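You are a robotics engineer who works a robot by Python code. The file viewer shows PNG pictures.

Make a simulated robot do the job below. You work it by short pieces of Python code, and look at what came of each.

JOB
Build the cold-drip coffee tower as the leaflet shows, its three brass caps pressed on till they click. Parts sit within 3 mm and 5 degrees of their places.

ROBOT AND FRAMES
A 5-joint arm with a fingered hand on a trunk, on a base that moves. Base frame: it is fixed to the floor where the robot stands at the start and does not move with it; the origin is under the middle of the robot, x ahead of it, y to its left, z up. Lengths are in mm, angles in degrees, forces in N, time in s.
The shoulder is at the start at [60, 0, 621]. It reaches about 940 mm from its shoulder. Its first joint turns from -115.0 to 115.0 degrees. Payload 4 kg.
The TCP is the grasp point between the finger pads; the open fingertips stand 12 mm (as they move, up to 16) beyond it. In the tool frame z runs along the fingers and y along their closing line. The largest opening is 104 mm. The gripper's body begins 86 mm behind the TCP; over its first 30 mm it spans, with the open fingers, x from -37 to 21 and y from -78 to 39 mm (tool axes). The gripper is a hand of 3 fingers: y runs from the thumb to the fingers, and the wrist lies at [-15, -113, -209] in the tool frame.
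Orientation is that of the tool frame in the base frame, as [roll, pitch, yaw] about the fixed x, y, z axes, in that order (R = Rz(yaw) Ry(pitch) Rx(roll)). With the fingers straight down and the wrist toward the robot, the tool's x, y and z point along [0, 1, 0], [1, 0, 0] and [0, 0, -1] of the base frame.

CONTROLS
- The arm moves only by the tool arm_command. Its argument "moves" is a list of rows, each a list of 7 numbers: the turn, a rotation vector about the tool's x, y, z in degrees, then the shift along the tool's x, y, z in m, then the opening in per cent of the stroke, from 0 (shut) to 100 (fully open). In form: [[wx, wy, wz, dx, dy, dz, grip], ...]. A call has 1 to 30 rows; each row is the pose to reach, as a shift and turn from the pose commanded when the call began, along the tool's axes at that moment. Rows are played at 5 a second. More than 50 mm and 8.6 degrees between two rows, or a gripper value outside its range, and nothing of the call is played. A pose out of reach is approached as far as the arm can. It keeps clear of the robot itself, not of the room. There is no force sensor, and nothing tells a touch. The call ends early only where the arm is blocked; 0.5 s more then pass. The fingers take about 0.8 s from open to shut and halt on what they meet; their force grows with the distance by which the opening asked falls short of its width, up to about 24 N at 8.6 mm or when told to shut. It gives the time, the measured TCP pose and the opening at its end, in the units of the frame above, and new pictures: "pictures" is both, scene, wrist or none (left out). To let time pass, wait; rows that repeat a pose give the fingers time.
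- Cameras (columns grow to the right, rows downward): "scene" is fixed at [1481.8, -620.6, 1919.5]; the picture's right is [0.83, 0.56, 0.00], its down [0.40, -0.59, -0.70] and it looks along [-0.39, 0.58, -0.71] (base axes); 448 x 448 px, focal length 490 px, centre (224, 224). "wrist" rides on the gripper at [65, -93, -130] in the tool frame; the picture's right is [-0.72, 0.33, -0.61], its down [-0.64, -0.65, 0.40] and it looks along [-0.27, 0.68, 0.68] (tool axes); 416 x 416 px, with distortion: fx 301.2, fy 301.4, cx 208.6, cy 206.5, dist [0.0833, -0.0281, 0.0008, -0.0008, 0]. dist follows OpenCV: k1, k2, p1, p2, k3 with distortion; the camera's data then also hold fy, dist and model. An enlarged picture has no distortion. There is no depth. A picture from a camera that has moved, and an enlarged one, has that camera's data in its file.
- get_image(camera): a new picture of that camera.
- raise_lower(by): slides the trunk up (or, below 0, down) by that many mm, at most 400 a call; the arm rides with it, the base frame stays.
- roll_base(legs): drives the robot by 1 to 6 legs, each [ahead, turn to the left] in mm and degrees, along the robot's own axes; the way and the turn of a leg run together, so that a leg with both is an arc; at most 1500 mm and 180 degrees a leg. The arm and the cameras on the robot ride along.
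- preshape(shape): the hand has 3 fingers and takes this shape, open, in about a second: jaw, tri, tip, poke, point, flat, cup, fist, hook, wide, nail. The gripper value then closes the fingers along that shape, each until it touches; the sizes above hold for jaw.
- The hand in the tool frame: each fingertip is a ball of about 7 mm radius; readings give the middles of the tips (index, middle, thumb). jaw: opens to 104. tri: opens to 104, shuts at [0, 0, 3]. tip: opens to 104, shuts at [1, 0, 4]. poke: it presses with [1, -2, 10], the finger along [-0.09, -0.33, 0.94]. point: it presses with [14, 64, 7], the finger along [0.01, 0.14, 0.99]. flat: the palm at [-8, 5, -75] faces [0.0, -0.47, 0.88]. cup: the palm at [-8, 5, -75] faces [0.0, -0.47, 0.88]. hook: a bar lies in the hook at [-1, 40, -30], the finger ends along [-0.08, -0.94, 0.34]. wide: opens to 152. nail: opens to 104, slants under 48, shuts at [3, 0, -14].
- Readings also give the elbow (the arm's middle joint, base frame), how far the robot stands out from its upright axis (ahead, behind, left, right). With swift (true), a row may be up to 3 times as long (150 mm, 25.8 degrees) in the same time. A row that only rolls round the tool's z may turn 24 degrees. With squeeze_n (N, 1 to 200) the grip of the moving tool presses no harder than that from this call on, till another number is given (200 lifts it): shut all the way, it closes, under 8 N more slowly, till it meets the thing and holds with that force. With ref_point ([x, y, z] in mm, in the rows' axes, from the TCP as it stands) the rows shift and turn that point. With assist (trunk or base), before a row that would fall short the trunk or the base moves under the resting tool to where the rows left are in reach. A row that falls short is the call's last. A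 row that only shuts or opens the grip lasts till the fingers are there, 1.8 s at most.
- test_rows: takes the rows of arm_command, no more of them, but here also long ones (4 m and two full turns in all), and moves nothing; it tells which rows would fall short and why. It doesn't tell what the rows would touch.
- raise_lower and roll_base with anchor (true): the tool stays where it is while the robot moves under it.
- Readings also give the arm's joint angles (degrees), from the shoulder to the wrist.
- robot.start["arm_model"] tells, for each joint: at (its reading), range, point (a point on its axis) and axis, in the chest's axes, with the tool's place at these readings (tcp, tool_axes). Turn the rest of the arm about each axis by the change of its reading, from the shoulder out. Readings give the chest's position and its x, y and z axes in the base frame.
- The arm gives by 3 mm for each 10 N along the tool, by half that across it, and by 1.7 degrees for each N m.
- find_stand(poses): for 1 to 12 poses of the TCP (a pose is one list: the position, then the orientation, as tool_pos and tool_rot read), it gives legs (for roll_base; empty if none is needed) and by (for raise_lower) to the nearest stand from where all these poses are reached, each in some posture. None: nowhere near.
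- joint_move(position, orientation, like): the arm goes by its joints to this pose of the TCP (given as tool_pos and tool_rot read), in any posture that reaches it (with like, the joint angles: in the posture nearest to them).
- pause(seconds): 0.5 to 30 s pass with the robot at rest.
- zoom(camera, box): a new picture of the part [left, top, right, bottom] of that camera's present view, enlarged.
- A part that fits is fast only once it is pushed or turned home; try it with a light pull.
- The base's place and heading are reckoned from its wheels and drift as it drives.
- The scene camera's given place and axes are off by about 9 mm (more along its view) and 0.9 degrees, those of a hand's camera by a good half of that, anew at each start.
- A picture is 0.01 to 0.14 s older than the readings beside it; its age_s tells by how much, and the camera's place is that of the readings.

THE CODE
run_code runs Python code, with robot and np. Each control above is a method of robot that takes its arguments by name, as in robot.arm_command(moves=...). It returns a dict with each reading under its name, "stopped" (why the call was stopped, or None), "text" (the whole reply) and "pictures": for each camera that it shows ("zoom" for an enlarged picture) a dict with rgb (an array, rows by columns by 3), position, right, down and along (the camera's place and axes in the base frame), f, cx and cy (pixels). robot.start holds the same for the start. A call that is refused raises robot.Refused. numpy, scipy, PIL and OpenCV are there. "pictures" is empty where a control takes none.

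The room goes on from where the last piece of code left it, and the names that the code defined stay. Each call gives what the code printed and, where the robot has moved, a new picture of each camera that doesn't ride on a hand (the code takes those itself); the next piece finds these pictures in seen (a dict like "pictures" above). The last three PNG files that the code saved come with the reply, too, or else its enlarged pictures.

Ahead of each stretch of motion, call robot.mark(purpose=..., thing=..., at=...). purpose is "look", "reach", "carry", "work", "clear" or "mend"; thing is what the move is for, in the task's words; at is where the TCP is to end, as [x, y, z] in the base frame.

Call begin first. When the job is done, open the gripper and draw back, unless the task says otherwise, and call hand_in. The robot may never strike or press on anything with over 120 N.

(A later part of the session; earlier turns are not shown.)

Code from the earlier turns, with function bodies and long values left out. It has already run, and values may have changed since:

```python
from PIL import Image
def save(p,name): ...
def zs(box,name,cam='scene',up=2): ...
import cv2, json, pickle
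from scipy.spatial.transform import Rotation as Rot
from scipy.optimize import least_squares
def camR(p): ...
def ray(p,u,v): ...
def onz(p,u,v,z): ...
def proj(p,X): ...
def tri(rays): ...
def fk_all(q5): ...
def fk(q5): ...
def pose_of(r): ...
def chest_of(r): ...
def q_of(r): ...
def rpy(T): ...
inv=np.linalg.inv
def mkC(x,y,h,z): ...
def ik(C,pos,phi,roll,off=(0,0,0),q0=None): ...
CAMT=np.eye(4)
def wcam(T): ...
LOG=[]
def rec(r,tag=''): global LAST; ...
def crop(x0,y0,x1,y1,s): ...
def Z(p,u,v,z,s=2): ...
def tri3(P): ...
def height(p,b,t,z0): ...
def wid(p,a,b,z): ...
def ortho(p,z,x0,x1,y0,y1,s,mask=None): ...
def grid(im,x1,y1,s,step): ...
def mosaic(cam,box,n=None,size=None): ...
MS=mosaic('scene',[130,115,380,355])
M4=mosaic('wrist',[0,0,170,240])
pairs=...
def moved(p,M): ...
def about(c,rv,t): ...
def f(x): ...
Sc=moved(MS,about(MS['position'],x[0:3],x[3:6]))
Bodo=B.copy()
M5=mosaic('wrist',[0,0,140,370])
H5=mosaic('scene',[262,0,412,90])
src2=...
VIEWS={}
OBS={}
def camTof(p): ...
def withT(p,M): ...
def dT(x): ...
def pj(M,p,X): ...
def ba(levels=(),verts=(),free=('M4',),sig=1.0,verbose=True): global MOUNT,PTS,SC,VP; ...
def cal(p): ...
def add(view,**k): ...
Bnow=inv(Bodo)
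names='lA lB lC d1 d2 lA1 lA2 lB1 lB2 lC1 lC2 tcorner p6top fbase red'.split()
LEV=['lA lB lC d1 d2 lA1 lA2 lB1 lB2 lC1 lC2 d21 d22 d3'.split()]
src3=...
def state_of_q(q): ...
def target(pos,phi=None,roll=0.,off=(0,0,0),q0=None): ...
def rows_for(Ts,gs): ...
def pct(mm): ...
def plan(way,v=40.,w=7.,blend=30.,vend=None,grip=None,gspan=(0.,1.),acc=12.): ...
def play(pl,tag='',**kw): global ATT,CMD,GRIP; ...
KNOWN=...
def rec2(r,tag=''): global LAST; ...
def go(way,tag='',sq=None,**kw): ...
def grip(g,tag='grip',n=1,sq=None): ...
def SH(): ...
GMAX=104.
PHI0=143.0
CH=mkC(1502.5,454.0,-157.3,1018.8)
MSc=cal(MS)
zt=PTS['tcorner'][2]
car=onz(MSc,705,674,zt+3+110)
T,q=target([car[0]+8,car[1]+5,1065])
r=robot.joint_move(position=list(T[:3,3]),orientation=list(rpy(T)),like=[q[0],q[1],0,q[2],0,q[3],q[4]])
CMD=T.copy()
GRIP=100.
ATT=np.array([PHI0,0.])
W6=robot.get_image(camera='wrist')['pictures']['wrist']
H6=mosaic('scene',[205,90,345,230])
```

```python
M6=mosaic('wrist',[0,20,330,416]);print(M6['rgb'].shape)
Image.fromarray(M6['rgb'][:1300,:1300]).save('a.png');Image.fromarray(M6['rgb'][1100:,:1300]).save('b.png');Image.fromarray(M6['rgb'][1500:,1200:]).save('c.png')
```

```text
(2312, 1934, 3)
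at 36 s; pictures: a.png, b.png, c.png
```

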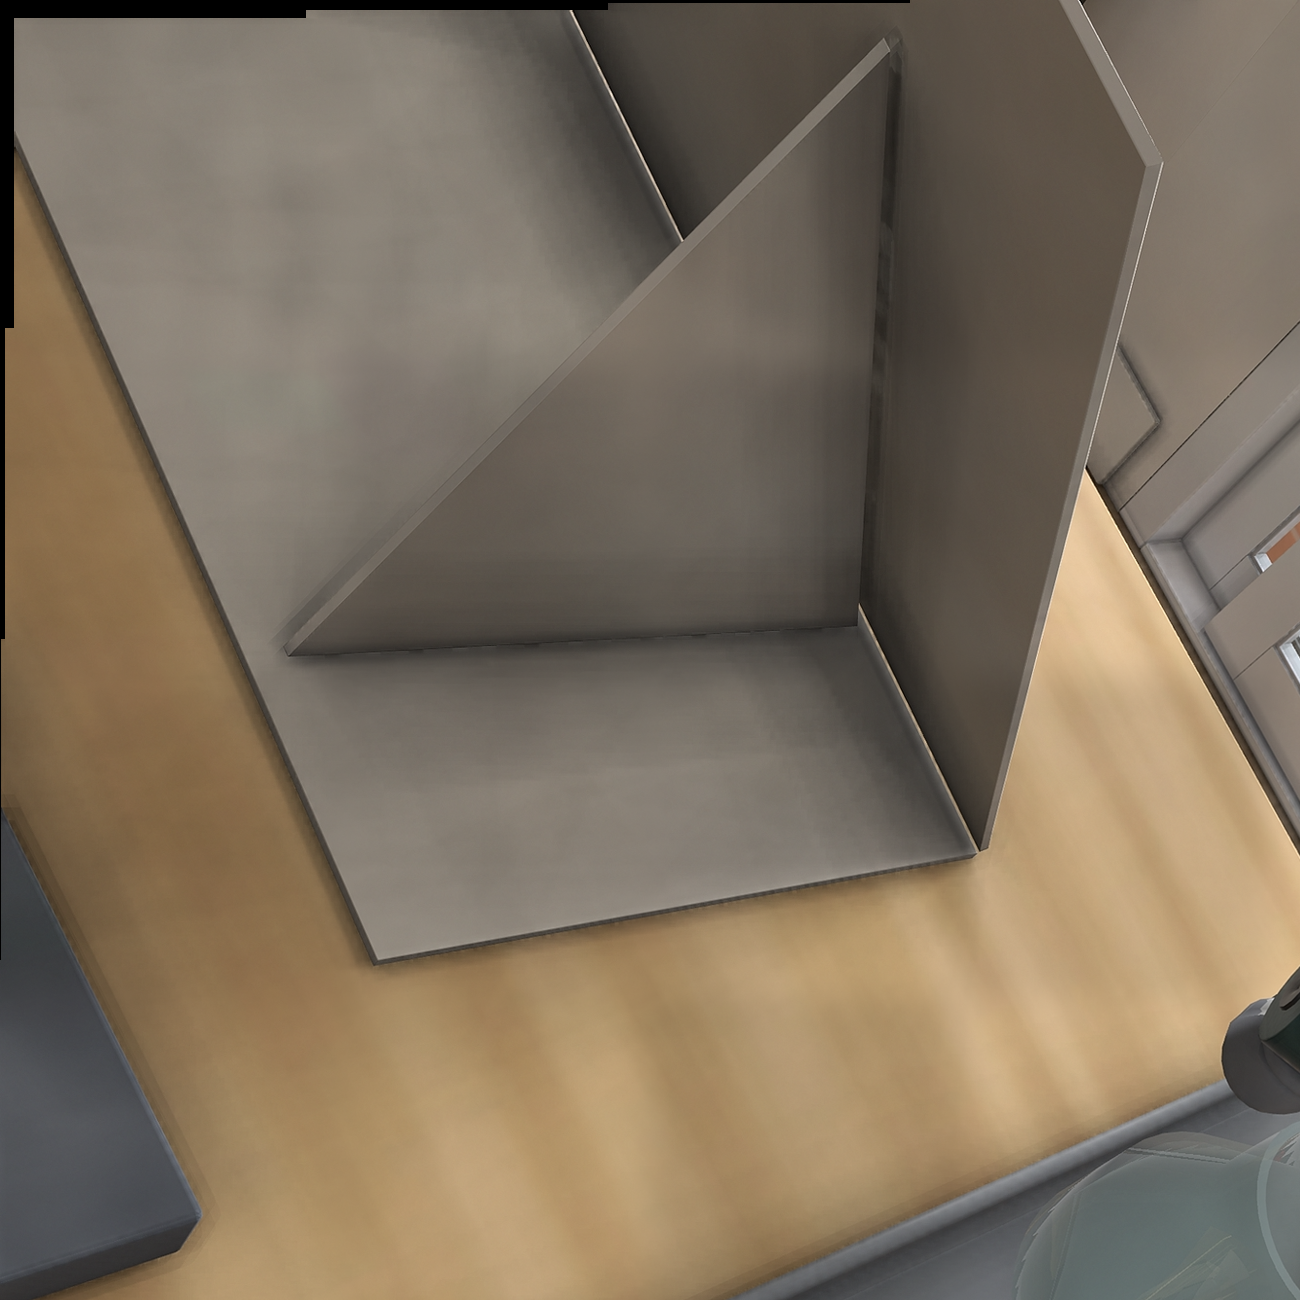

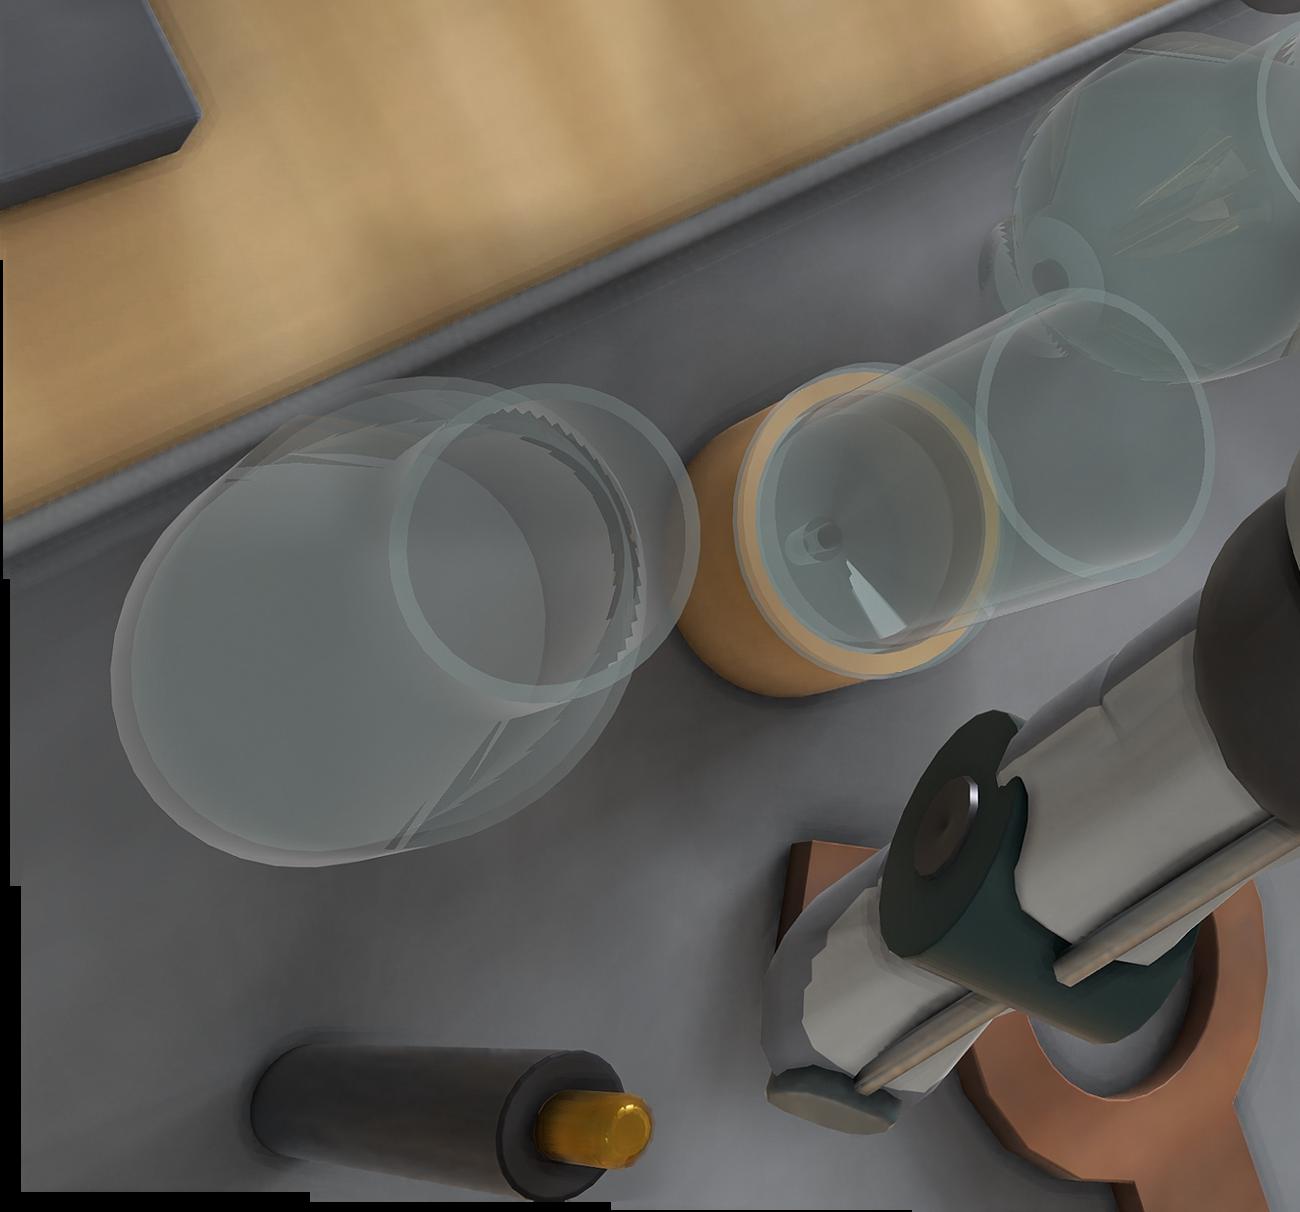

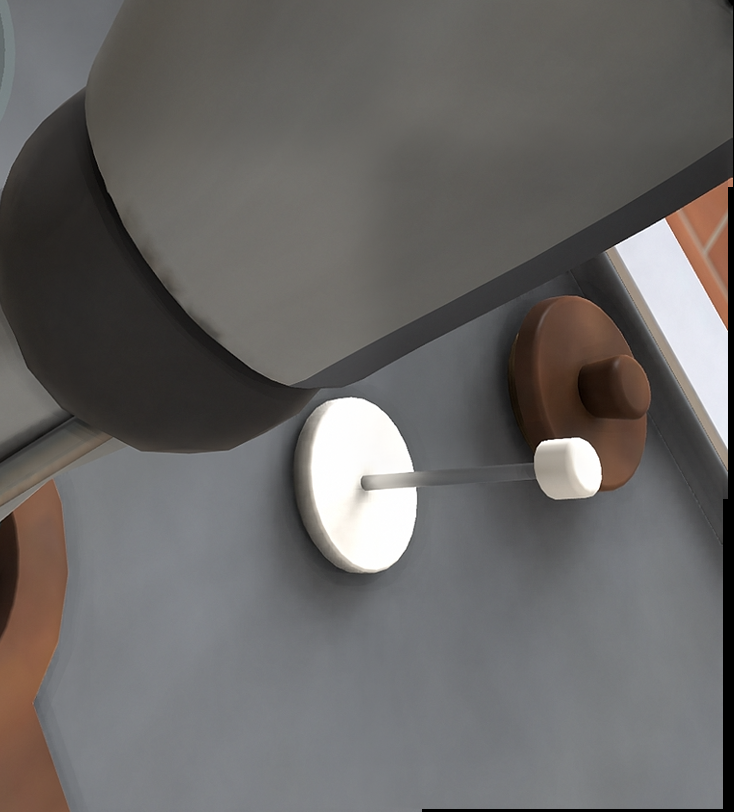

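```python
src4='''
from scipy.ndimage import map_coordinates, gaussian_filter
def circ(X,r,n=180,a0=0,a1=360):
    a=np.radians(np.linspace(a0,a1,n,endpoint=(a1-a0<360)));return np.c_[X[0]+r*np.cos(a),X[1]+r*np.sin(a),np.full(n,X[2])]
def backz(p,uv,z):
    uv=np.atleast_2d(uv);d=np.c_[(uv[:,0]-p['cx'])/p['f'],(uv[:,1]-p['cy'])/p['f'],np.ones(len(uv))]@camR(p).T
    return p['position']+d*((z-p['position'][2])/d[:,2])[:,None]
def edges(p,uv,nrm,w,thr=1.0,pol=0):
    if '_g' not in p: p['_g']=[gaussian_filter(p['rgb'][...,c].astype(np.float32),1.0) for c in range(3)]
    t=np.arange(-w,w+.01,.25);P=uv[:,None,:]+t[None,:,None]*nrm[:,None,:]
    I=np.array([map_coordinates(g,[P[...,1],P[...,0]],order=3 if False else 1,mode='nearest') for g in p['_g']])
    d=(I[:,:,4:]-I[:,:,:-4]);G=np.sqrt((d**2).sum(0));tt=t[2:-2]
    if pol: G=G*(np.sign(d.sum(0))==pol)
    G=gaussian_filter(G,(0,1.5));k=G.argmax(1);g=G.max(1);ok=(k>0)&(k<G.shape[1]-1)&(g>thr)
    H,W=p['rgb'].shape[:2];ok&=(uv[:,0]>w)&(uv[:,1]>w)&(uv[:,0]<W-w)&(uv[:,1]<H-w)
    return uv+tt[k][:,None]*nrm,ok
def fitcirc(p,X,r,ws=(6,3),a0=0,a1=360,fixr=False,pol=0,thr=1.0,ret=False):
    X=np.array(X,float)
    for w in ws:
        uv=proj(p,circ(X,r,180,a0,a1));tg=np.gradient(uv,axis=0);nr=np.c_[tg[:,1],-tg[:,0]];nr/=np.linalg.norm(nr,axis=1)[:,None]
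        nr*=np.sign(((uv-proj(p,X))*nr).sum(1))[:,None]
        e,ok=edges(p,uv,nr,w,thr,pol);P=backz(p,e[ok],X[2])[:,:2]
        s=least_squares(lambda x:np.linalg.norm(P-x[:2],axis=1)-(r if fixr else x[2]),[X[0],X[1],r],loss='cauchy',f_scale=0.15)
        X[:2]=s.x[:2];r=r if fixr else s.x[2]
    inl=np.abs(s.fun)<0.3
    return X,r,'%d/%d'%(inl.sum(),len(uv))
def draw(p,curves,name=None,box=None,s=1,pts=(),pad=60):
    im=p['rgb']
    UV=[proj(p,c) for c in curves]
    if box is None:
        A=np.vstack(UV);box=[A[:,0].min()-pad,A[:,1].min()-pad,A[:,0].max()+pad,A[:,1].max()+pad]
    x0,y0,x1,y1=[int(v) for v in (max(box[0],0),max(box[1],0),min(box[2],im.shape[1]),min(box[3],im.shape[0]))]
    im=cv2.resize(np.ascontiguousarray(im[y0:y1,x0:x1]),None,fx=s,fy=s,interpolation=cv2.INTER_CUBIC)
    cols=[(0,255,0),(255,0,255),(0,255,255),(255,60,60),(255,255,0)]
    for i,uv in enumerate(UV):
        q=(uv-[x0,y0]+.5)*s-.5
        step=max(1,int(len(q)/max(1,np.linalg.norm(np.diff(q,axis=0),axis=1).sum()/7)))
        for a in q[::step]: cv2.circle(im,(int(a[0]*16),int(a[1]*16)),14,cols[i%5],-1,cv2.LINE_AA,4)
    if name: Image.fromarray(im).save(name)
    return im
def side(ims,name):
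    h=max(i.shape[0] for i in ims);Image.fromarray(np.hstack([np.pad(i,((0,h-i.shape[0]),(0,6),(0,0))) for i in ims])).save(name)
def vp(v): return withT(VIEWS[v],VP[v])
'''
exec(src4)
VIEWS['M6']=M6
add('M6',stc=(377,959),lft=(1148,165),bc1=(200,1215),car=(544.5,1642.5),cyl=(1095.5,1534),p1top=(562,2226),fbase=(1567,1983),dj1=(1140,2281),dj2=(1236,2202),stc2=(976,851))
add('MS',stc=(383,971),lft=(280,541),bc1=(558,934),car=(705,674),p1top=(849,602),dj1=(748,534),dj2=(710,502))
add('M4',dj1=(119,287),dj2=(222,319));add('M5',stc2=(490,239))
LEV[0]+=['dj1','dj2'];LEV.append(['stc','stc2'])
ba(levels=LEV,sig=1.5,verbose=False)
RAD=dict(car=24,cyl=27,bulb=27,red=28,brass=26,p1top=8,p6top=9.5,lA=4.7,lB=4.7,lC=4.7,d1=4.7,d2=4.7)
ims=[]
for n,rr in RAD.items():
    for v in OBS[n]:
        p=vp(v);X=backz(p,np.array(OBS[n][v],float),PTS[n][2])[0]
        X,r2,info=fitcirc(p,X,rr,ws=(5,3,2));print(n,v,X,round(r2,2),info,proj(p,X)[0]-OBS[n][v])
        im=draw(p,[circ(X,r2)],pad=15);ims.append(cv2.resize(im,(240,240),interpolation=cv2.INTER_AREA if im.shape[0]>240 else cv2.INTER_CUBIC))
        OBS[n][v]=tuple(proj(p,X)[0])
ims+=[np.zeros((240,240,3),np.uint8)]*(-len(ims)%6)
Image.fromarray(np.vstack([np.hstack(ims[i:i+6]) for i in range(0,len(ims),6)])).save('a.png')
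ba(levels=LEV,sig=0.8)
```

```text
car M6 [1020.15  159.91  911.77] 24.07 127/180 [ 8.   -5.39]
car MS [1019.95  160.23  911.77] 24.06 161/180 [0.36 0.31]
cyl M5 [925.85 189.31 924.93] 27.09 165/180 [4.42 3.64]
cyl MS [926.32 189.59 924.93] 27.11 141/180 [-1.37  0.6 ]
cyl M6 [928.43 189.2  924.93] 26.56 63/180 [-1.37  2.63]
bulb M5 [826.59 160.8  926.02] 27.08 170/180 [3.37 0.39]
bulb MS [826.7  161.31 926.02] 27.06 157/180 [-0.7  -0.48]
red MS [679.76 281.63 847.61] 27.35 120/180 [-0.5  -2.46]
red M4 [681.4  279.12 847.61] 27.33 114/180 [ 0.89 -1.61]
red M5 [681.7  280.07 847.61] 28.05 180/180 [1.18 0.04]
brass M5 [686.01 179.86 850.96] 26.02 180/180 [ 1.33 -0.44]
brass MS [684.68 180.13 850.96] 26.12 180/180 [-1.66 -0.34]
p1top M6 [1056.05  229.27  925.79] 8.17 84/180 [1.73 1.52]
p1top MS [1055.76  229.36  925.79] 8.46 103/180 [ 0.3  -0.59]
p6top MS [1039.26  609.31  962.3 ] 9.76 125/180 [-0.39 -1.98]
p6top M4 [1039.81  608.42  962.3 ] 9.73 134/180 [0.84 1.68]
lA MS [780.29 619.1  809.35] 4.46 179/180 [ 0.24 -0.45]
lA M4 [780.88 619.21 809.35] 4.76 180/180 [-0.64 -0.64]
lA M5 [780.52 619.56 809.35] 4.76 180/180 [-0.04 -0.3 ]
lB MS [785.08 497.77 809.36] 4.49 180/180 [-0.39  0.18]
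lB M4 [785.55 497.61 809.36] 4.76 180/180 [-0.28 -0.15]
lB M5 [785.53 497.66 809.36] 4.76 180/180 [-0.39 -0.41]
lC MS [888.31 562.16 809.34] 4.49 176/180 [-0.09 -0.51]
lC M4 [888.82 562.94 809.34] 4.75 180/180 [0.79 0.25]
d1 MS [909.25 378.19 809.35] 4.51 180/180 [ 0.09 -0.35]
d1 M4 [909.84 378.49 809.35] 4.79 180/180 [ 0.22 -0.06]
d2 MS [833.25 283.19 809.36] 4.71 180/180 [-0.05 -0.25]
d2 M4 [833.85 282.44 809.36] 4.8 180/180 [ 0.15 -0.64]
d2 M5 [833.94 282.46 809.36] 4.76 180/180 [-0.19 -0.17]
scene [ 0.38 -0.4  -0.3   9.75 14.18  2.27] mount [-0.27 -0.06 -0.95  0.52 -7.73 -2.58] sd [0.22 0.18 0.24 2.13 2.5  2.94]
M4 [0.2  0.18 0.3  0.78 5.18 2.54]
M5 [ 0.3   0.1  -0.08 -0.51 -0.01 -0.54]
M6 [-0.32 -0.11 -0.01  0.53 -0.3   0.43]
lA [782.79 615.41 814.12] sd [4.72 3.86 4.45] {'MS': [0.4, -0.1], 'M4': [0.2, 0.2], 'M5': [-0.0, -0.4]}
lB [788.14 494.24 814.13] sd [4.26 3.39 4.45] {'MS': [0.3, 0.2], 'M4': [-0.1, -0.0], 'M5': [0.3, 0.0]}
lC [890.06 559.45 814.08] sd [4.12 3.74 4.44] {'MS': [1.0, -0.4], 'M4': [0.4, -0.5]}
d1 [911.71 375.87 814.09] sd [3.5  3.08 4.44] {'MS': [1.0, 0.2], 'M4': [0.6, -0.4]}
d2 [837.09 280.48 814.15] sd [3.49 2.87 4.44] {'MS': [0.6, 1.1], 'M4': [-0.1, 0.1], 'M5': [0.6, 0.1]}
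lA1 [762.4  618.08 814.09] sd [4.82 3.86 4.45] {'MS': [0.5, -1.3], 'M4': [-0.5, -0.1], 'M5': [0.2, -0.4]}
lA2 [788.92 635.15 814.13] sd [4.77 3.96 4.45] {'MS': [-0.5, -0.7], 'M4': [-0.8, 0.2], 'M5': [0.2, -0.1]}
lB1 [768.12 489.79 814.15] sd [4.33 3.37 4.45] {'MS': [-1.0, -0.3], 'M4': [-0.6, -0.0], 'M5': [-0.1, 0.4]}
lB2 [795.98 475.3  814.13] sd [4.17 3.33 4.45] {'MS': [0.6, 0.7], 'M4': [-0.4, -0.0], 'M5': [0.8, 0.2]}
lC1 [903.89 544.03 814.16] sd [4.02 3.69 4.44] {'MS': [-0.9, 0.1], 'M4': [-0.4, 0.4]}
lC2 [902.01 576.34 814.14] sd [4.14 3.82 4.44] {'MS': [1.3, 1.9], 'M4': [1.1, -0.0]}
tcorner [579.59 673.11 795.45] sd [5.9  4.09 4.77] {'MS': [-0.4, -0.1], 'M4': [0.9, -0.2], 'M5': [-1.0, 0.1]}
p6top [1039.12  605.2   966.04] sd [3.84 4.12 3.89] {'MS': [0.2, 0.2], 'M4': [0.1, -0.0]}
fbase [762.81 378.38 813.24] sd [3.96 3.07 4.5 ] {'MS': [0.7, -0.2], 'M4': [-0.3, 0.0], 'M5': [-0.4, 0.6], 'M6': [0.3, -1.0]}
red [686.6  277.42 853.09] sd [3.96 2.94 4.4 ] {'MS': [1.1, 1.2], 'M4': [0.8, 0.6], 'M5': [0.5, -0.7]}
brass [690.19 177.97 855.1 ] sd [3.77 2.93 4.42] {'M5': [0.5, 0.1], 'MS': [0.5, 0.6]}
bulb [830.37 159.26 929.61] sd [3.19 2.63 3.96] {'M5': [0.3, 0.0], 'MS': [0.4, 0.4]}
cyl [928.67 187.43 926.92] sd [2.99 2.57 3.89] {'M5': [-1.7, -0.3], 'MS': [0.1, 3.0], 'M6': [2.4, -0.5]}
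d21 [830.63 260.91 814.1 ] sd [3.48 2.85 4.44] {'M5': [-0.8, -0.1], 'MS': [-0.6, -1.0], 'M4': [0.3, -0.1]}
d22 [819.28 290.61 814.08] sd [3.57 2.89 4.45] {'M5': [0.3, 0.3], 'MS': [0.6, -0.3], 'M4': [-0.0, -0.5]}
stc [948.19  -0.98 800.58] sd [3.06 2.95 4.38] {'M6': [0.1, -0.2], 'MS': [0.3, -0.1]}
lft [ 908.28   -0.33 1061.2 ] sd [2.93 2.58 3.29] {'M6': [-0.8, 0.1], 'MS': [-0.8, -2.2]}
bc1 [1012.81   52.79  821.76] sd [2.98 2.82 4.25] {'M6': [0.2, -0.1], 'MS': [0.4, 0.3]}
car [1021.93  158.05  916.45] sd [2.89 2.61 3.91] {'M6': [0.1, -0.1], 'MS': [0.5, 0.3]}
p1top [1057.31  226.8   930.37] sd [2.91 2.69 3.93] {'M6': [0.2, -0.2], 'MS': [1.0, 0.4]}
dj1 [923.21 345.3  814.12] sd [3.38 3.01 4.44] {'M6': [-2.0, 0.0], 'MS': [-1.6, -4.3], 'M4': [0.1, 0.3]}
dj2 [892.24 349.9  814.21] sd [3.48 3.01 4.44] {'M6': [0.1, 1.6], 'MS': [-5.6, 0.4], 'M4': [-1.2, 0.1]}
stc2 [760.39   3.18 800.61] sd [3.61 3.19 4.38] {'M6': [-0.6, 0.2], 'M5': [0.6, 0.2]}
at 36 s; pictures: a.png
```

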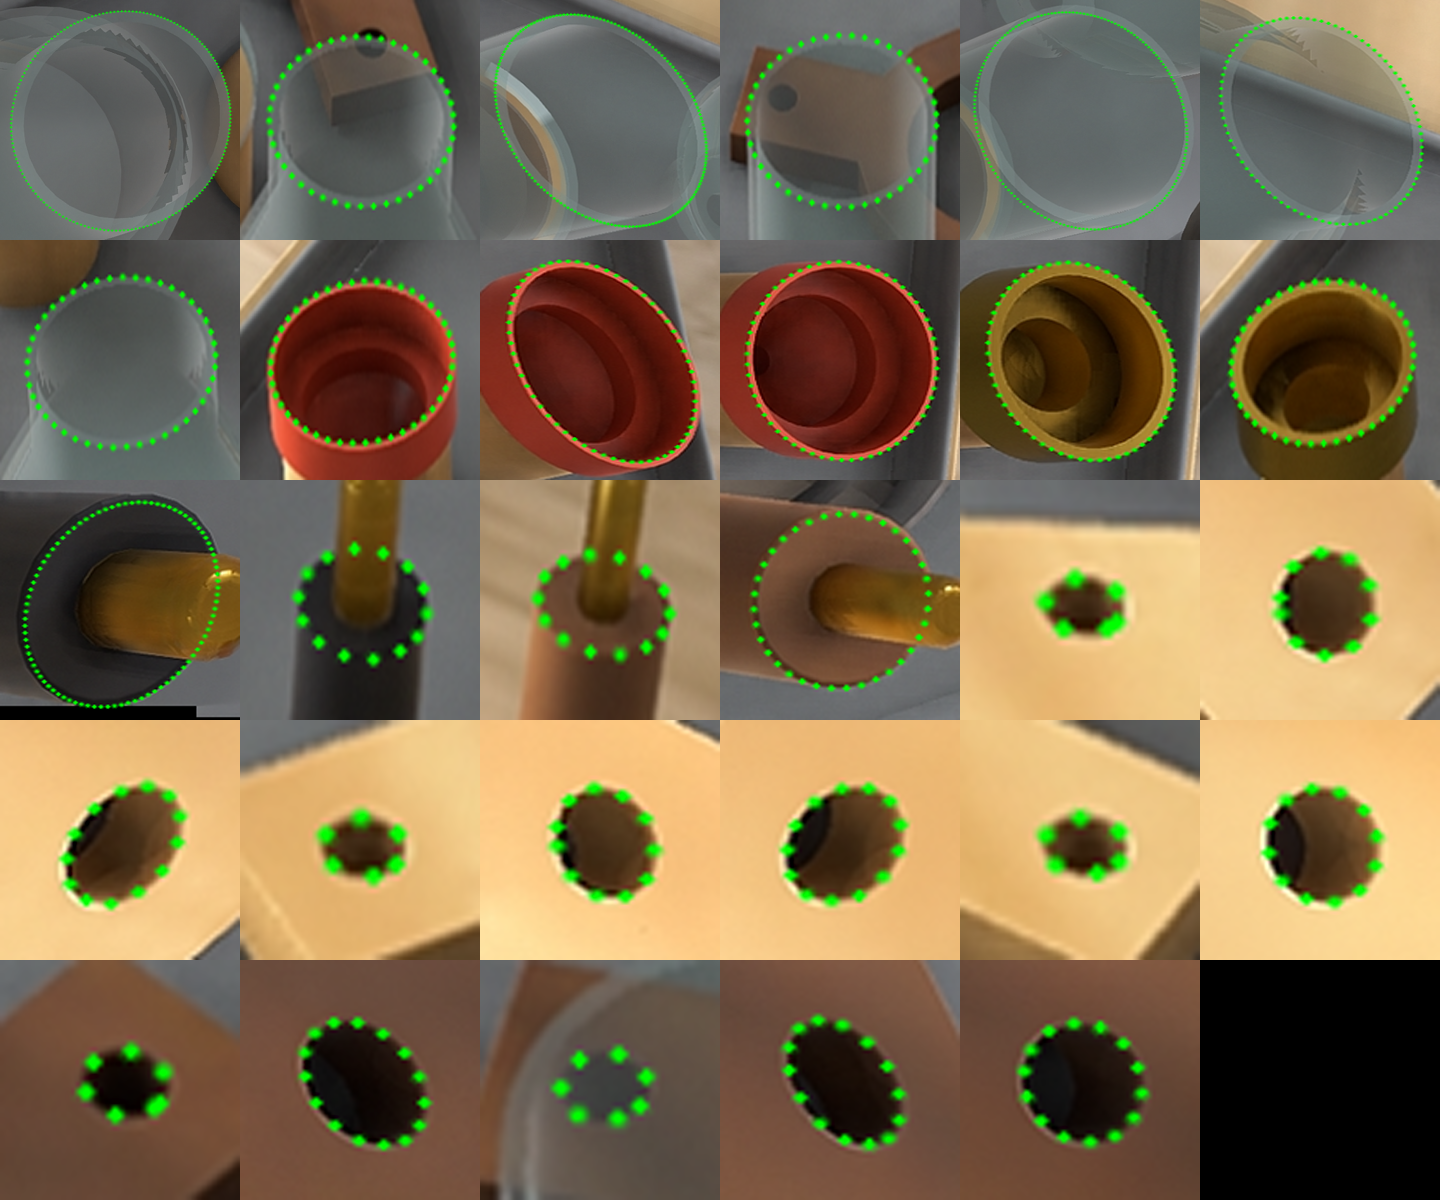

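```python
for n in('dj1','dj2'): OBS[n].pop('MS')
OBS['cyl'].pop('M6');OBS['red']={'M5':OBS['red']['M5'],'MS':(327,376.5)}
ba(levels=LEV,sig=0.8,verbose=False)
for n,v,rr in(('cyl','M6',27),('red','M4',28),('red','MS',28)):
    p=vp(v);X,r2,info=fitcirc(p,PTS[n],rr,ws=(3,2),fixr=True);print(n,v,X-PTS[n],info);OBS[n][v]=tuple(proj(p,X)[0])
ba(levels=LEV,sig=0.8)
print(np.linalg.norm(PTS['lA']-PTS['lB'])/3**.5)
def ball(p,X,r,n=60):
    d=X-p['position'];d/=np.linalg.norm(d);a=np.cross(d,[0.3,0.5,0.8]);a/=np.linalg.norm(a);b=np.cross(d,a);t=np.linspace(0,2*np.pi,n)[:,None]
    return X+r*(np.cos(t)*a+np.sin(t)*b)
def tf(T,X): return np.asarray(X,float)@T[:3,:3].T+T[:3,3]
tips=tf(pose_of(LAST),LAST['fingertips'])
p=cal(H6);draw(p,[ball(p,X,7) for X in tips],'a.png',s=3)
p=cal(M6);a=draw(p,[ball(p,X,7) for X in tips[:2]],s=2,pad=150);b=draw(p,[ball(p,X,7) for X in tips[2:]],s=2,pad=100);side([a,b],'b.png')
```

```text
cyl M6 [ 0.24 -0.12  0.  ] 42/180
red M4 [-0.46 -0.22  0.  ] 122/180
red MS [-0.46  0.43  0.  ] 80/180
scene [ 0.11 -0.48 -0.07 10.32  8.79 -9.17] mount [-0.07 -0.01 -0.65  0.04 -4.59 -1.4 ] sd [0.23 0.19 0.24 2.15 2.52 2.94]
M4 [ 0.    0.22  0.37 -2.71  4.45  2.97]
M5 [ 0.12  0.03  0.02 -0.31 -0.   -0.29]
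M6 [-0.13 -0.03 -0.07  0.31 -0.19  0.23]
lA [782.31 616.34 810.79] sd [4.76 3.91 4.48] {'MS': [0.5, -0.1], 'M4': [0.4, 0.1], 'M5': [-0.2, -0.3]}
lB [786.83 495.14 810.8 ] sd [4.3  3.43 4.48] {'MS': [0.3, 0.1], 'M4': [0.1, 0.0], 'M5': [0.1, -0.1]}
lC [889.72 560.07 810.77] sd [4.15 3.78 4.48] {'MS': [0.5, -0.5], 'M4': [0.1, -0.3]}
d1 [910.31 376.2  810.78] sd [3.53 3.12 4.48] {'MS': [0.2, -0.2], 'M4': [0.1, -0.1]}
d2 [834.55 280.58 810.84] sd [3.54 2.91 4.48] {'MS': [-0.2, 0.8], 'M4': [-0.1, 0.3], 'M5': [0.2, 0.1]}
lA1 [761.88 619.08 810.76] sd [4.86 3.91 4.48] {'MS': [0.7, -1.2], 'M4': [-0.3, -0.2], 'M5': [0.1, -0.3]}
lA2 [788.59 636.04 810.8 ] sd [4.81 4.01 4.48] {'MS': [-0.5, -0.6], 'M4': [-0.5, 0.0], 'M5': [0.0, 0.0]}
lB1 [766.71 490.74 810.82] sd [4.37 3.41 4.48] {'MS': [-1.0, -0.3], 'M4': [-0.5, 0.0], 'M5': [-0.2, 0.3]}
lB2 [794.57 476.15 810.81] sd [4.21 3.37 4.48] {'MS': [0.4, 0.6], 'M4': [-0.2, 0.0], 'M5': [0.5, 0.1]}
lC1 [903.5  544.61 810.85] sd [4.05 3.73 4.48] {'MS': [-1.5, -0.1], 'M4': [-0.7, 0.6]}
lC2 [901.81 576.92 810.83] sd [4.17 3.87 4.48] {'MS': [0.7, 1.8], 'M4': [0.8, 0.2]}
tcorner [578.05 675.02 791.12] sd [5.94 4.14 4.82] {'MS': [0.2, 0.6], 'M4': [0.5, -0.1], 'M5': [-0.1, 0.1]}
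p6top [1040.68  605.52  964.65] sd [3.85 4.17 3.91] {'MS': [-0.1, -0.1], 'M4': [-0.1, 0.0]}
fbase [760.17 378.92 809.54] sd [4.   3.12 4.54] {'MS': [-0.0, 0.1], 'M4': [-0.1, 0.0], 'M5': [-0.0, 0.0], 'M6': [0.1, -0.1]}
red [682.35 278.36 848.82] sd [4.02 2.99 4.44] {'M5': [0.3, -0.0], 'MS': [0.2, 0.2], 'M4': [-0.2, 0.0]}
brass [686.16 178.21 852.18] sd [3.82 2.97 4.45] {'M5': [0.6, 0.1], 'MS': [0.6, 0.7]}
bulb [827.31 159.57 927.59] sd [3.23 2.67 3.98] {'M5': [-0.1, -0.0], 'MS': [-0.1, -0.1]}
cyl [926.43 187.95 926.27] sd [3.02 2.6  3.9 ] {'M5': [-0.4, -0.0], 'MS': [-0.6, -0.2], 'M6': [0.2, -0.0]}
d21 [827.93 260.93 810.79] sd [3.52 2.89 4.48] {'M5': [-1.2, -0.2], 'MS': [-1.4, -1.3], 'M4': [0.3, 0.0]}
d22 [816.72 290.81 810.77] sd [3.62 2.93 4.48] {'M5': [-0.1, 0.2], 'MS': [-0.0, -0.6], 'M4': [-0.0, -0.4]}
stc [945.51  -2.66 797.07] sd [3.09 3.   4.4 ] {'M6': [-0.0, -0.1], 'MS': [0.1, -0.2]}
lft [ 905.91   -0.52 1059.69] sd [2.95 2.62 3.3 ] {'M6': [-0.0, 0.0], 'MS': [-0.0, -0.1]}
bc1 [1010.8    51.78  818.01] sd [3.01 2.87 4.28] {'M6': [0.0, -0.0], 'MS': [0.1, 0.1]}
car [1020.68  158.45  913.39] sd [2.92 2.64 3.94] {'M6': [0.2, -0.1], 'MS': [0.5, 0.4]}
p1top [1056.51  227.38  927.61] sd [2.94 2.71 3.96] {'M6': [0.1, -0.1], 'MS': [0.4, 0.2]}
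dj1 [921.29 345.4  810.84] sd [3.41 3.05 4.47] {'M6': [-0.9, 0.0], 'M4': [0.8, 0.3]}
dj2 [890.   349.83 810.74] sd [3.51 3.05 4.47] {'M6': [0.7, 0.2], 'M4': [-0.4, -0.6]}
stc2 [755.32   1.08 797.09] sd [3.69 3.26 4.41] {'M6': [-0.5, 0.2], 'M5': [0.5, 0.1]}
70.02368932834017
at 36 s; pictures: a.png, b.png
```

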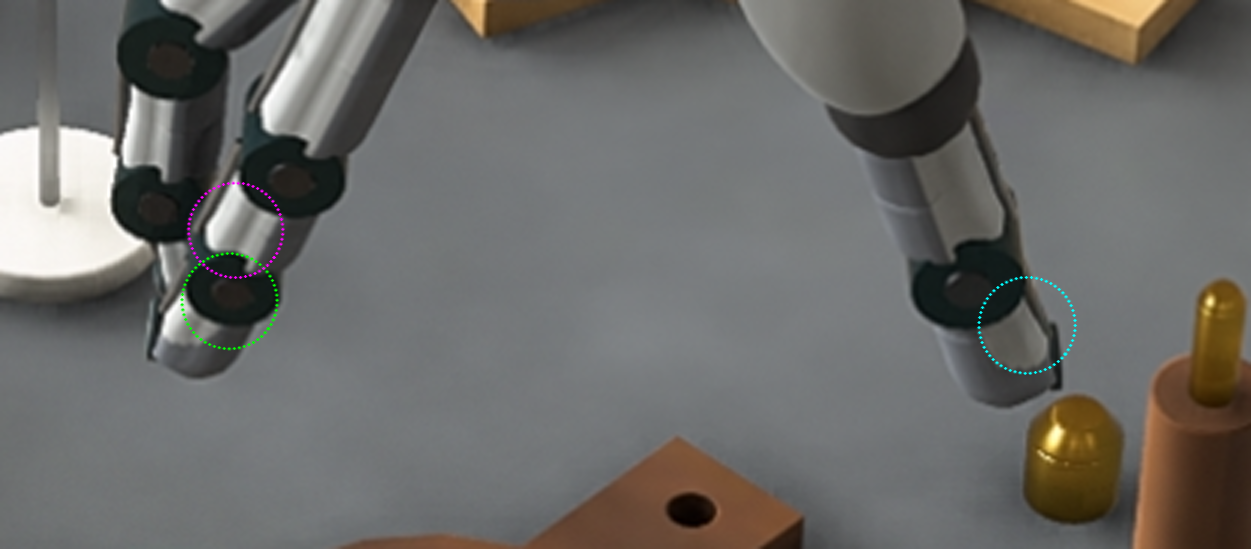

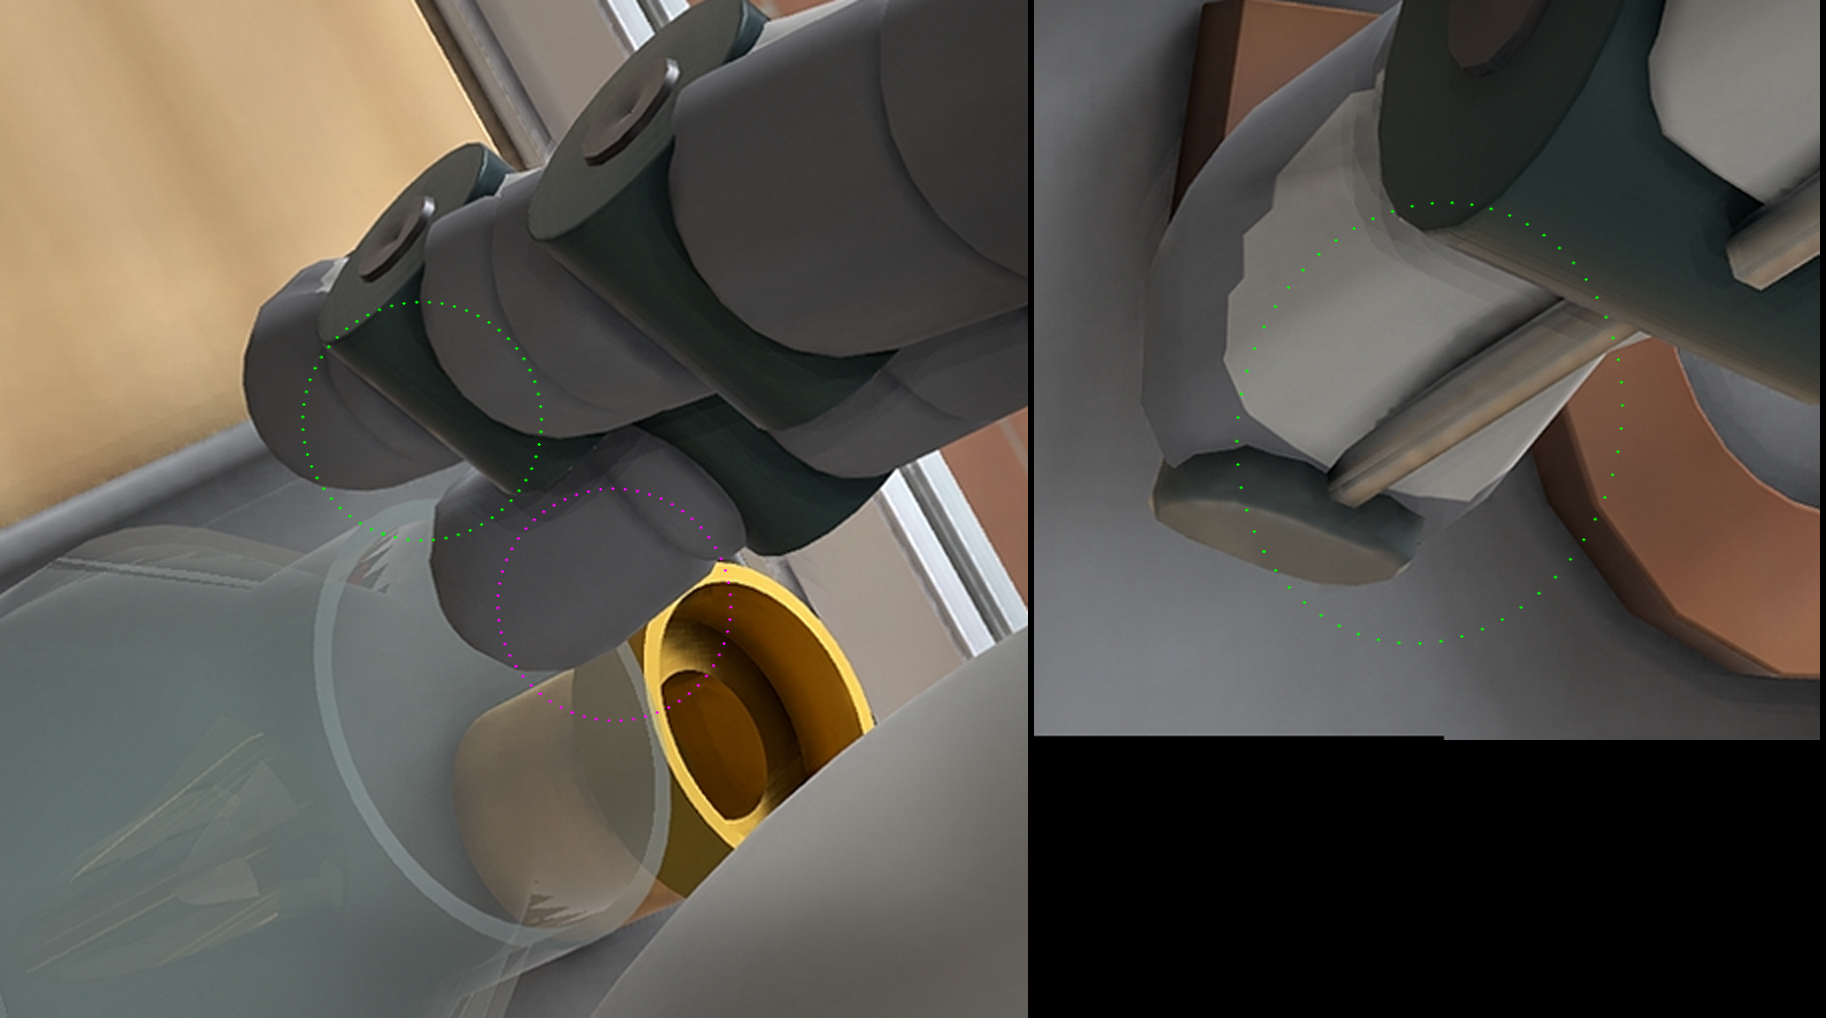

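```python
for v in('M4','M5','M6'):
    M=inv(VIEWS[v]['T'])@camTof(VIEWS[v]);print(v,M[:3,3],np.degrees(Rot.from_matrix(CAMT[:3,:3].T@M[:3,:3]).as_rotvec()))
print(LAST['fingertips'])
def fitball(p,X,r,a0,a1,ws=(8,4,3)):
    """silhouette arc of a ball, image angles a0..a1 (deg, clockwise from +u); returns the centre pixel"""
    X=np.array(X,float);d0=np.linalg.norm(X-p['position'])
    for w in ws:
        uv=proj(p,ball(p,X,r,240));c=proj(p,X)[0];n=uv-c;ang=np.degrees(np.arctan2(n[:,1],n[:,0]));m=(ang-a0)%360<(a1-a0)
        n=n/np.linalg.norm(n,axis=1)[:,None];e,ok=edges(p,uv[m],n[m],w);e=e[ok]
        D=np.c_[(e[:,0]-p['cx'])/p['f'],(e[:,1]-p['cy'])/p['f'],np.ones(len(e))]@camR(p).T;D/=np.linalg.norm(D,axis=1)[:,None]
        def P(x): o,d=ray(p,*x);return o+d*d0
        s=least_squares(lambda x:np.linalg.norm(np.cross(P(x)-p['position'],D),axis=1)-r,c,loss='soft_l1',f_scale=0.2);X=P(s.x)
    return X,s.x
def shifted(p,X,du):
    o,d=ray(p,*(proj(p,X)[0]+du));return o+d*np.linalg.norm(X-o)
TO=[];ims=[]
p=cal(M6)
for i,du,a0,a1 in((0,(-30,-25),70,250),(1,(-33,-25),70,230),(2,(-45,-55),150,215)):
    X,c=fitball(p,shifted(p,tips[i],du),7,a0,a1);ims.append(draw(p,[ball(p,X,7)],s=2,pad=40));print(c-proj(p,tips[i])[0]);TO.append(('M6','w',i,c,M6))
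side(ims,'a.png');ims=[]
p=cal(H6)
for i,du,a0,a1 in((0,(-10,10),20,150),(2,(-8,11),50,170)):
    X,c=fitball(p,shifted(p,tips[i],du),7,a0,a1,ws=(4,3));ims.append(draw(p,[ball(p,X,7)],s=5,pad=30));print(c-proj(p,tips[i])[0]);TO.append(('M6','s',i,c,H6))
p=cal(H5);t5=tf(M5['T'],LAST['fingertips']);ims.append(draw(p,[ball(p,X,7) for X in t5],s=2.5,pad=40))
side(ims,'b.png')
```

```text
M4 [  64.47  -93.77 -130.5 ] [ 0.01 -0.08  0.1 ]
M5 [  62.18  -93.07 -129.87] [ 0.06 -0.1   0.04]
M6 [  66.87  -93.24 -130.45] [-0.01 -0.04  0.1 ]
[[6.2, 57.8, 2.8], [-11.1, 58.8, 4.0], [0.2, -59.0, 1.9]]
[-29.96 -23.95]
[-34.5  -24.06]
[-47.67 -52.81]
[-10.52   9.93]
[-7.11 11.53]
at 36 s; pictures: a.png, b.png
```

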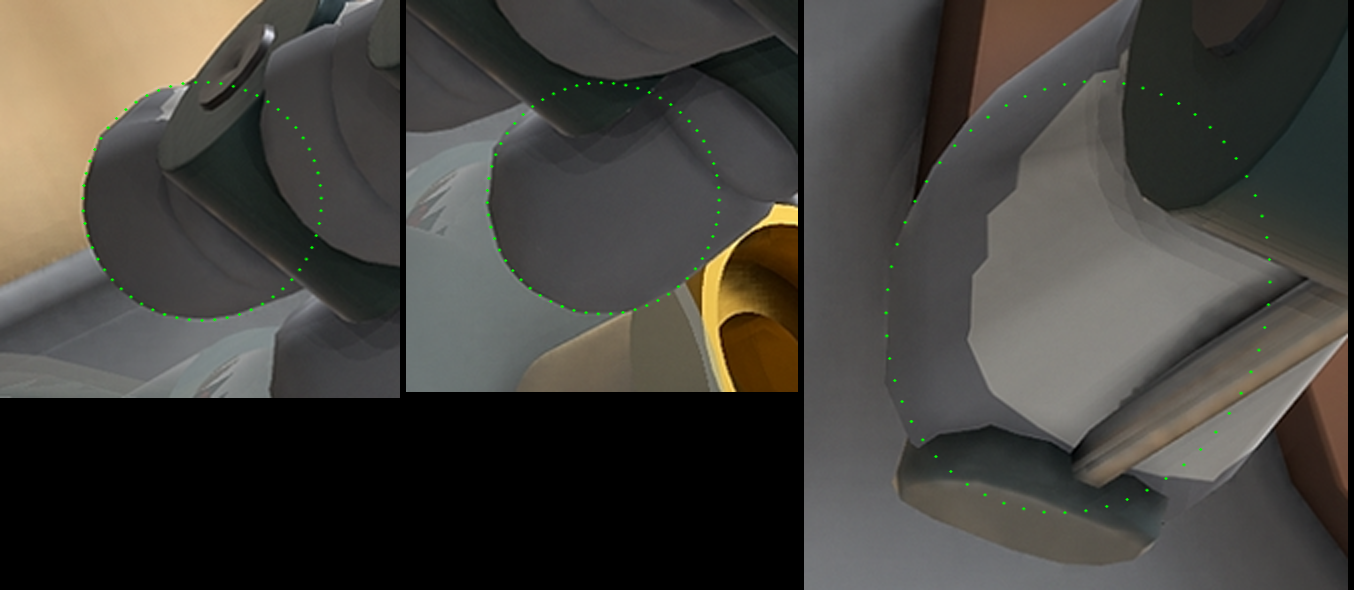

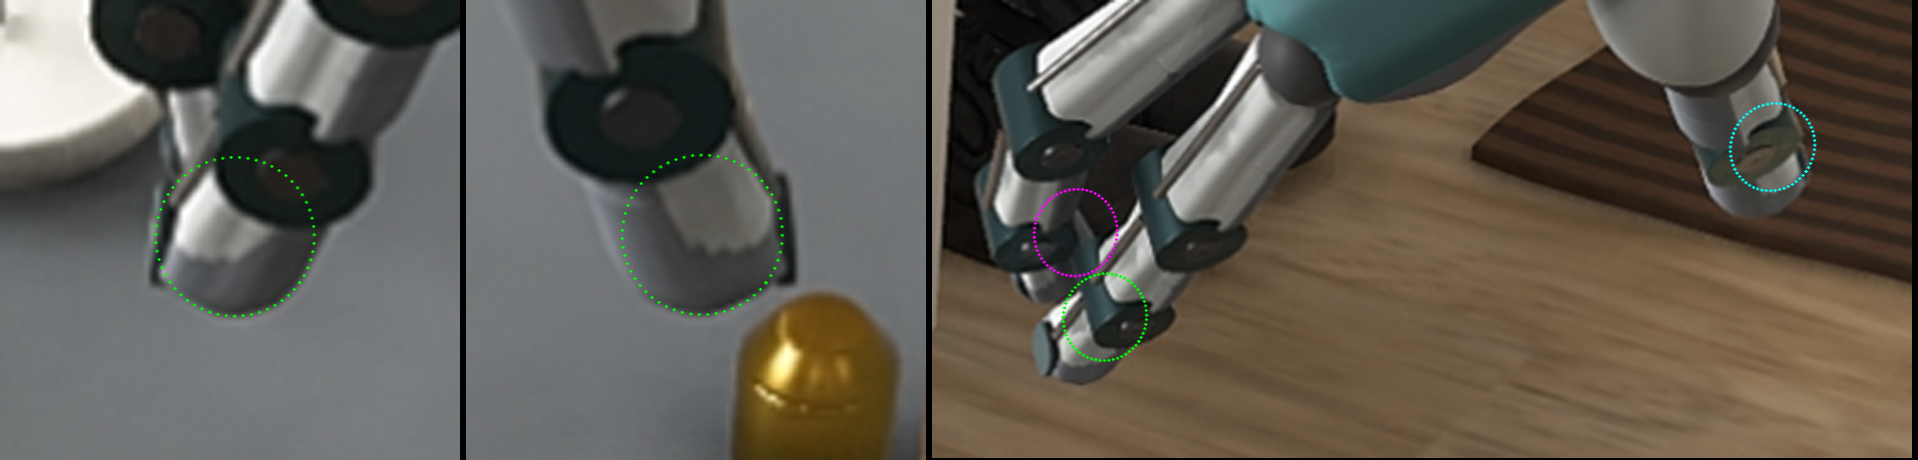

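```python
p=cal(H5);ims=[]
for i,du,a0,a1 in((0,(-9,10),30,130),(2,(-7,11),40,170)):
    X,c=fitball(p,shifted(p,t5[i],du),7,a0,a1,ws=(4,3));ims.append(draw(p,[ball(p,X,7)],s=5,pad=30));print(c-proj(p,t5[i])[0]);TO.append(('M5','s',i,c,H5))
side(ims,'b.png')
TIP0=np.array(LAST['fingertips'])
TOBS=[(v,k,TIP0[i],c,im) for v,k,i,c,im in TO]
CAM0=CAMT.copy();CAM0[:3,3]=[65,-93,-130]
src5='''
def ba(levels=None,free=('M4',),sig=0.8,verbose=2):
    global SC,MOUNT,PTS,VP,VT
    levels=LEV
    vs=[v for v in VIEWS if VIEWS[v]['cam']=='wrist'];ns=list(OBS)
    S_=Bnow@camTof(Sc)
    def cams(x):
        S=S_@dT(x[0:6]);mt=CAM0@dT(x[6:12]);d={v:S for v in VIEWS};t={}
        for i,v in enumerate(vs): t[v]=VIEWS[v]['T']@dT(x[13+6*i:19+6*i]);d[v]=t[v]@mt
        return d,t,mt
    n0=13+6*len(vs);c0=cams(np.zeros(n0))[0];X0=[]
    for n in ns:
        rs=[ray(withT(VIEWS[v],c0[v]),*uv) for v,uv in OBS[n].items()]
        X0.append(tri(rs)[0] if len(rs)>1 else rs[0][0]+rs[0][1]*(850-rs[0][0][2])/rs[0][1][2])
    idx={v:[i for i,n in enumerate(ns) if v in OBS[n]] for v in VIEWS};uv={v:np.array([OBS[ns[i]][v] for i in idx[v]],float).reshape(-1,2) for v in VIEWS}
    def tres(x,c,t):
        return [pj(c[v] if k=='w' else c['MS'],im,tf(t[v],X+[0,0,x[12]]))[0]-uv_ for v,k,X,uv_,im in TOBS]
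    def f(x):
        c,t,mt=cams(x);X=x[n0:].reshape(-1,3);r=[((pj(c[v],VIEWS[v],X[idx[v]])-uv[v])/sig).ravel() for v in VIEWS if idx[v]]
        r+=[x[0:3]/2,x[3:6]/30,x[6:9]/0.5,x[9:12]/3,x[12:13]/1.0]
        r+=[e/(5. if o[1]=='w' else 1.2) for e,o in zip(tres(x,c,t),TOBS)]
        for i,v in enumerate(vs):
            k=20 if v in free else 1;r+=[x[13+6*i:16+6*i]/(0.15*k),x[16+6*i:19+6*i]/(0.5*k)]
        for L in levels:
            z=X[[ns.index(n) for n in L if n in ns],2];r.append((z-z.mean())/0.15)
        for L in VERT:
            r.append((X[ns.index(L[0]),:2]-X[ns.index(L[1]),:2])/0.2)
        return np.concatenate(r)
    s=least_squares(f,np.r_[np.zeros(n0),np.ravel(X0)],x_scale='jac');x=s.x
    VP,VT,MOUNT=cams(x);SC=VP['MS'];PTS=dict(zip(ns,x[n0:].reshape(-1,3)))
    cov=np.linalg.pinv(s.jac.T@s.jac);sd=np.sqrt(np.diag(cov))
    if verbose:
        print('scene',x[:6],'mount',x[6:12],'sd',sd[6:12],'tipz',x[12],'chi',np.sqrt(np.mean(s.fun**2)));print(np.array(tres(x,VP,VT)).round(1).tolist())
        for i,v in enumerate(vs): print(v,x[13+6*i:19+6*i])
        for i,n in enumerate(ns):
            e={v:np.round(pj(VP[v],VIEWS[v],PTS[n])[0]-o,1).tolist() for v,o in OBS[n].items()}
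            if verbose>1 or np.abs(list(e.values())).max()>2: print(n,PTS[n],'sd',sd[n0+3*i:n0+3*i+3],e)
def cal(p,T=None):
    return withT(p,SC) if p.get('cam','scene')=='scene' else withT(p,(p['T'] if T is None else T)@MOUNT)
'''
exec(src5);VERT=[]
ba()
```

```text
[-9.56  9.85]
[-8.28 11.77]
scene [ 0.34 -0.61 -0.04 17.12  8.57 -3.4 ] mount [-0.19  0.13 -0.84  1.75 -3.23 -4.3 ] sd [0.18 0.16 0.17 0.75 0.8  0.79] tipz 0.358637403245778 chi 0.5503405234130515
[[-2.1, -0.1], [1.7, 0.2], [1.5, -3.1], [1.5, 1.3], [-0.8, -0.4], [0.4, 0.3], [-0.0, -1.6]]
M4 [-0.16  0.16  0.48 -2.1  -1.19  2.83]
M5 [-0.09 -0.07  0.03  0.21  0.07  0.38]
M6 [ 0.04  0.01  0.05  0.01 -0.01 -0.45]
lA [783.   619.39 817.46] sd [2.56 1.62 1.76] {'MS': [0.5, 0.1], 'M4': [0.3, 0.1], 'M5': [-0.0, -0.3]}
lB [787.82 498.36 817.47] sd [2.19 1.34 1.76] {'MS': [0.2, 0.3], 'M4': [-0.0, 0.0], 'M5': [0.2, 0.1]}
lC [890.38 562.93 817.44] sd [2.11 1.45 1.76] {'MS': [0.6, -0.4], 'M4': [0.2, -0.3]}
d1 [911.24 379.67 817.45] sd [1.57 1.08 1.76] {'MS': [0.3, -0.2], 'M4': [0.1, -0.2]}
d2 [835.87 284.74 817.5 ] sd [1.53 1.02 1.76] {'MS': [-0.0, 0.5], 'M4': [-0.1, 0.2], 'M5': [0.2, -0.0]}
lA1 [762.55 622.2  817.43] sd [2.63 1.64 1.76] {'MS': [0.6, -1.1], 'M4': [-0.4, -0.2], 'M5': [0.2, -0.3]}
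lA2 [789.23 639.06 817.47] sd [2.6  1.66 1.76] {'MS': [-0.5, -0.5], 'M4': [-0.7, 0.0], 'M5': [0.2, 0.1]}
lB1 [767.72 494.03 817.5 ] sd [2.23 1.36 1.76] {'MS': [-1.1, -0.1], 'M4': [-0.6, 0.1], 'M5': [-0.1, 0.4]}
lB2 [795.59 479.41 817.49] sd [2.11 1.3  1.76] {'MS': [0.3, 0.7], 'M4': [-0.3, 0.0], 'M5': [0.6, 0.2]}
lC1 [904.17 547.47 817.52] sd [2.03 1.41 1.76] {'MS': [-1.4, 0.1], 'M4': [-0.6, 0.6]}
lC2 [902.43 579.72 817.5 ] sd [2.13 1.49 1.76] {'MS': [0.9, 2.0], 'M4': [0.9, 0.1]}
tcorner [578.46 678.76 798.21] sd [3.4  2.06 2.18] {'MS': [-0.0, 0.2], 'M4': [0.8, 0.1], 'M5': [-0.6, -0.1]}
p6top [1041.4   607.08  970.84] sd [1.84 1.7  1.7 ] {'MS': [-0.1, -0.1], 'M4': [-0.1, 0.0]}
fbase [761.53 382.66 816.22] sd [1.84 1.23 1.82] {'MS': [-0.0, 0.1], 'M4': [-0.3, 0.0], 'M5': [-0.3, 0.1], 'M6': [0.4, -0.3]}
red [684.21 282.5  855.33] sd [1.77 1.29 1.82] {'M5': [0.3, 0.1], 'MS': [0.1, 0.1], 'M4': [-0.2, -0.1]}
brass [688.12 182.9  858.37] sd [1.59 1.3  1.84] {'M5': [0.6, 0.1], 'MS': [0.6, 0.7]}
bulb [829.39 164.02 933.14] sd [1.14 0.92 1.55] {'M5': [0.2, 0.0], 'MS': [0.2, 0.2]}
cyl [928.09 192.28 931.94] sd [1.04 0.71 1.5 ] {'M5': [-0.2, 0.1], 'MS': [-0.2, -0.3], 'M6': [-0.0, -0.1]}
d21 [829.3  265.23 817.44] sd [1.51 1.02 1.76] {'M5': [-1.2, -0.3], 'MS': [-1.2, -1.6], 'M4': [0.3, -0.0]}
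d22 [818.07 294.93 817.43] sd [1.59 1.05 1.76] {'M5': [-0.1, 0.1], 'MS': [0.1, -0.8], 'M4': [0.0, -0.4]}
stc [946.03   3.43 801.8 ] sd [1.11 0.99 1.8 ] {'M6': [-0.1, 0.0], 'MS': [-0.1, -0.1]}
lft [ 907.89    4.88 1063.34] sd [0.99 0.81 1.25] {'M6': [0.2, -0.0], 'MS': [0.1, 0.4]}
bc1 [1011.06   57.55  822.84] sd [1.   0.89 1.72] {'M6': [-0.1, 0.1], 'MS': [-0.2, -0.1]}
car [1021.29  163.18  918.41] sd [0.86 0.69 1.53] {'M6': [0.0, -0.0], 'MS': [0.1, 0.1]}
p1top [1056.89  231.51  932.76] sd [0.9  0.76 1.63] {'M6': [-0.1, 0.1], 'MS': [-0.3, -0.1]}
dj1 [922.23 349.05 817.52] sd [1.44 1.03 1.76] {'M6': [-1.0, 0.0], 'M4': [0.9, 0.4]}
dj2 [891.06 353.51 817.41] sd [1.52 1.06 1.76] {'M6': [0.7, 0.1], 'M4': [-0.4, -0.5]}
stc2 [756.18   6.82 801.8 ] sd [1.63 1.38 1.81] {'M6': [-0.1, 0.2], 'M5': [0.2, -0.1]}
at 36 s; pictures: b.png
```

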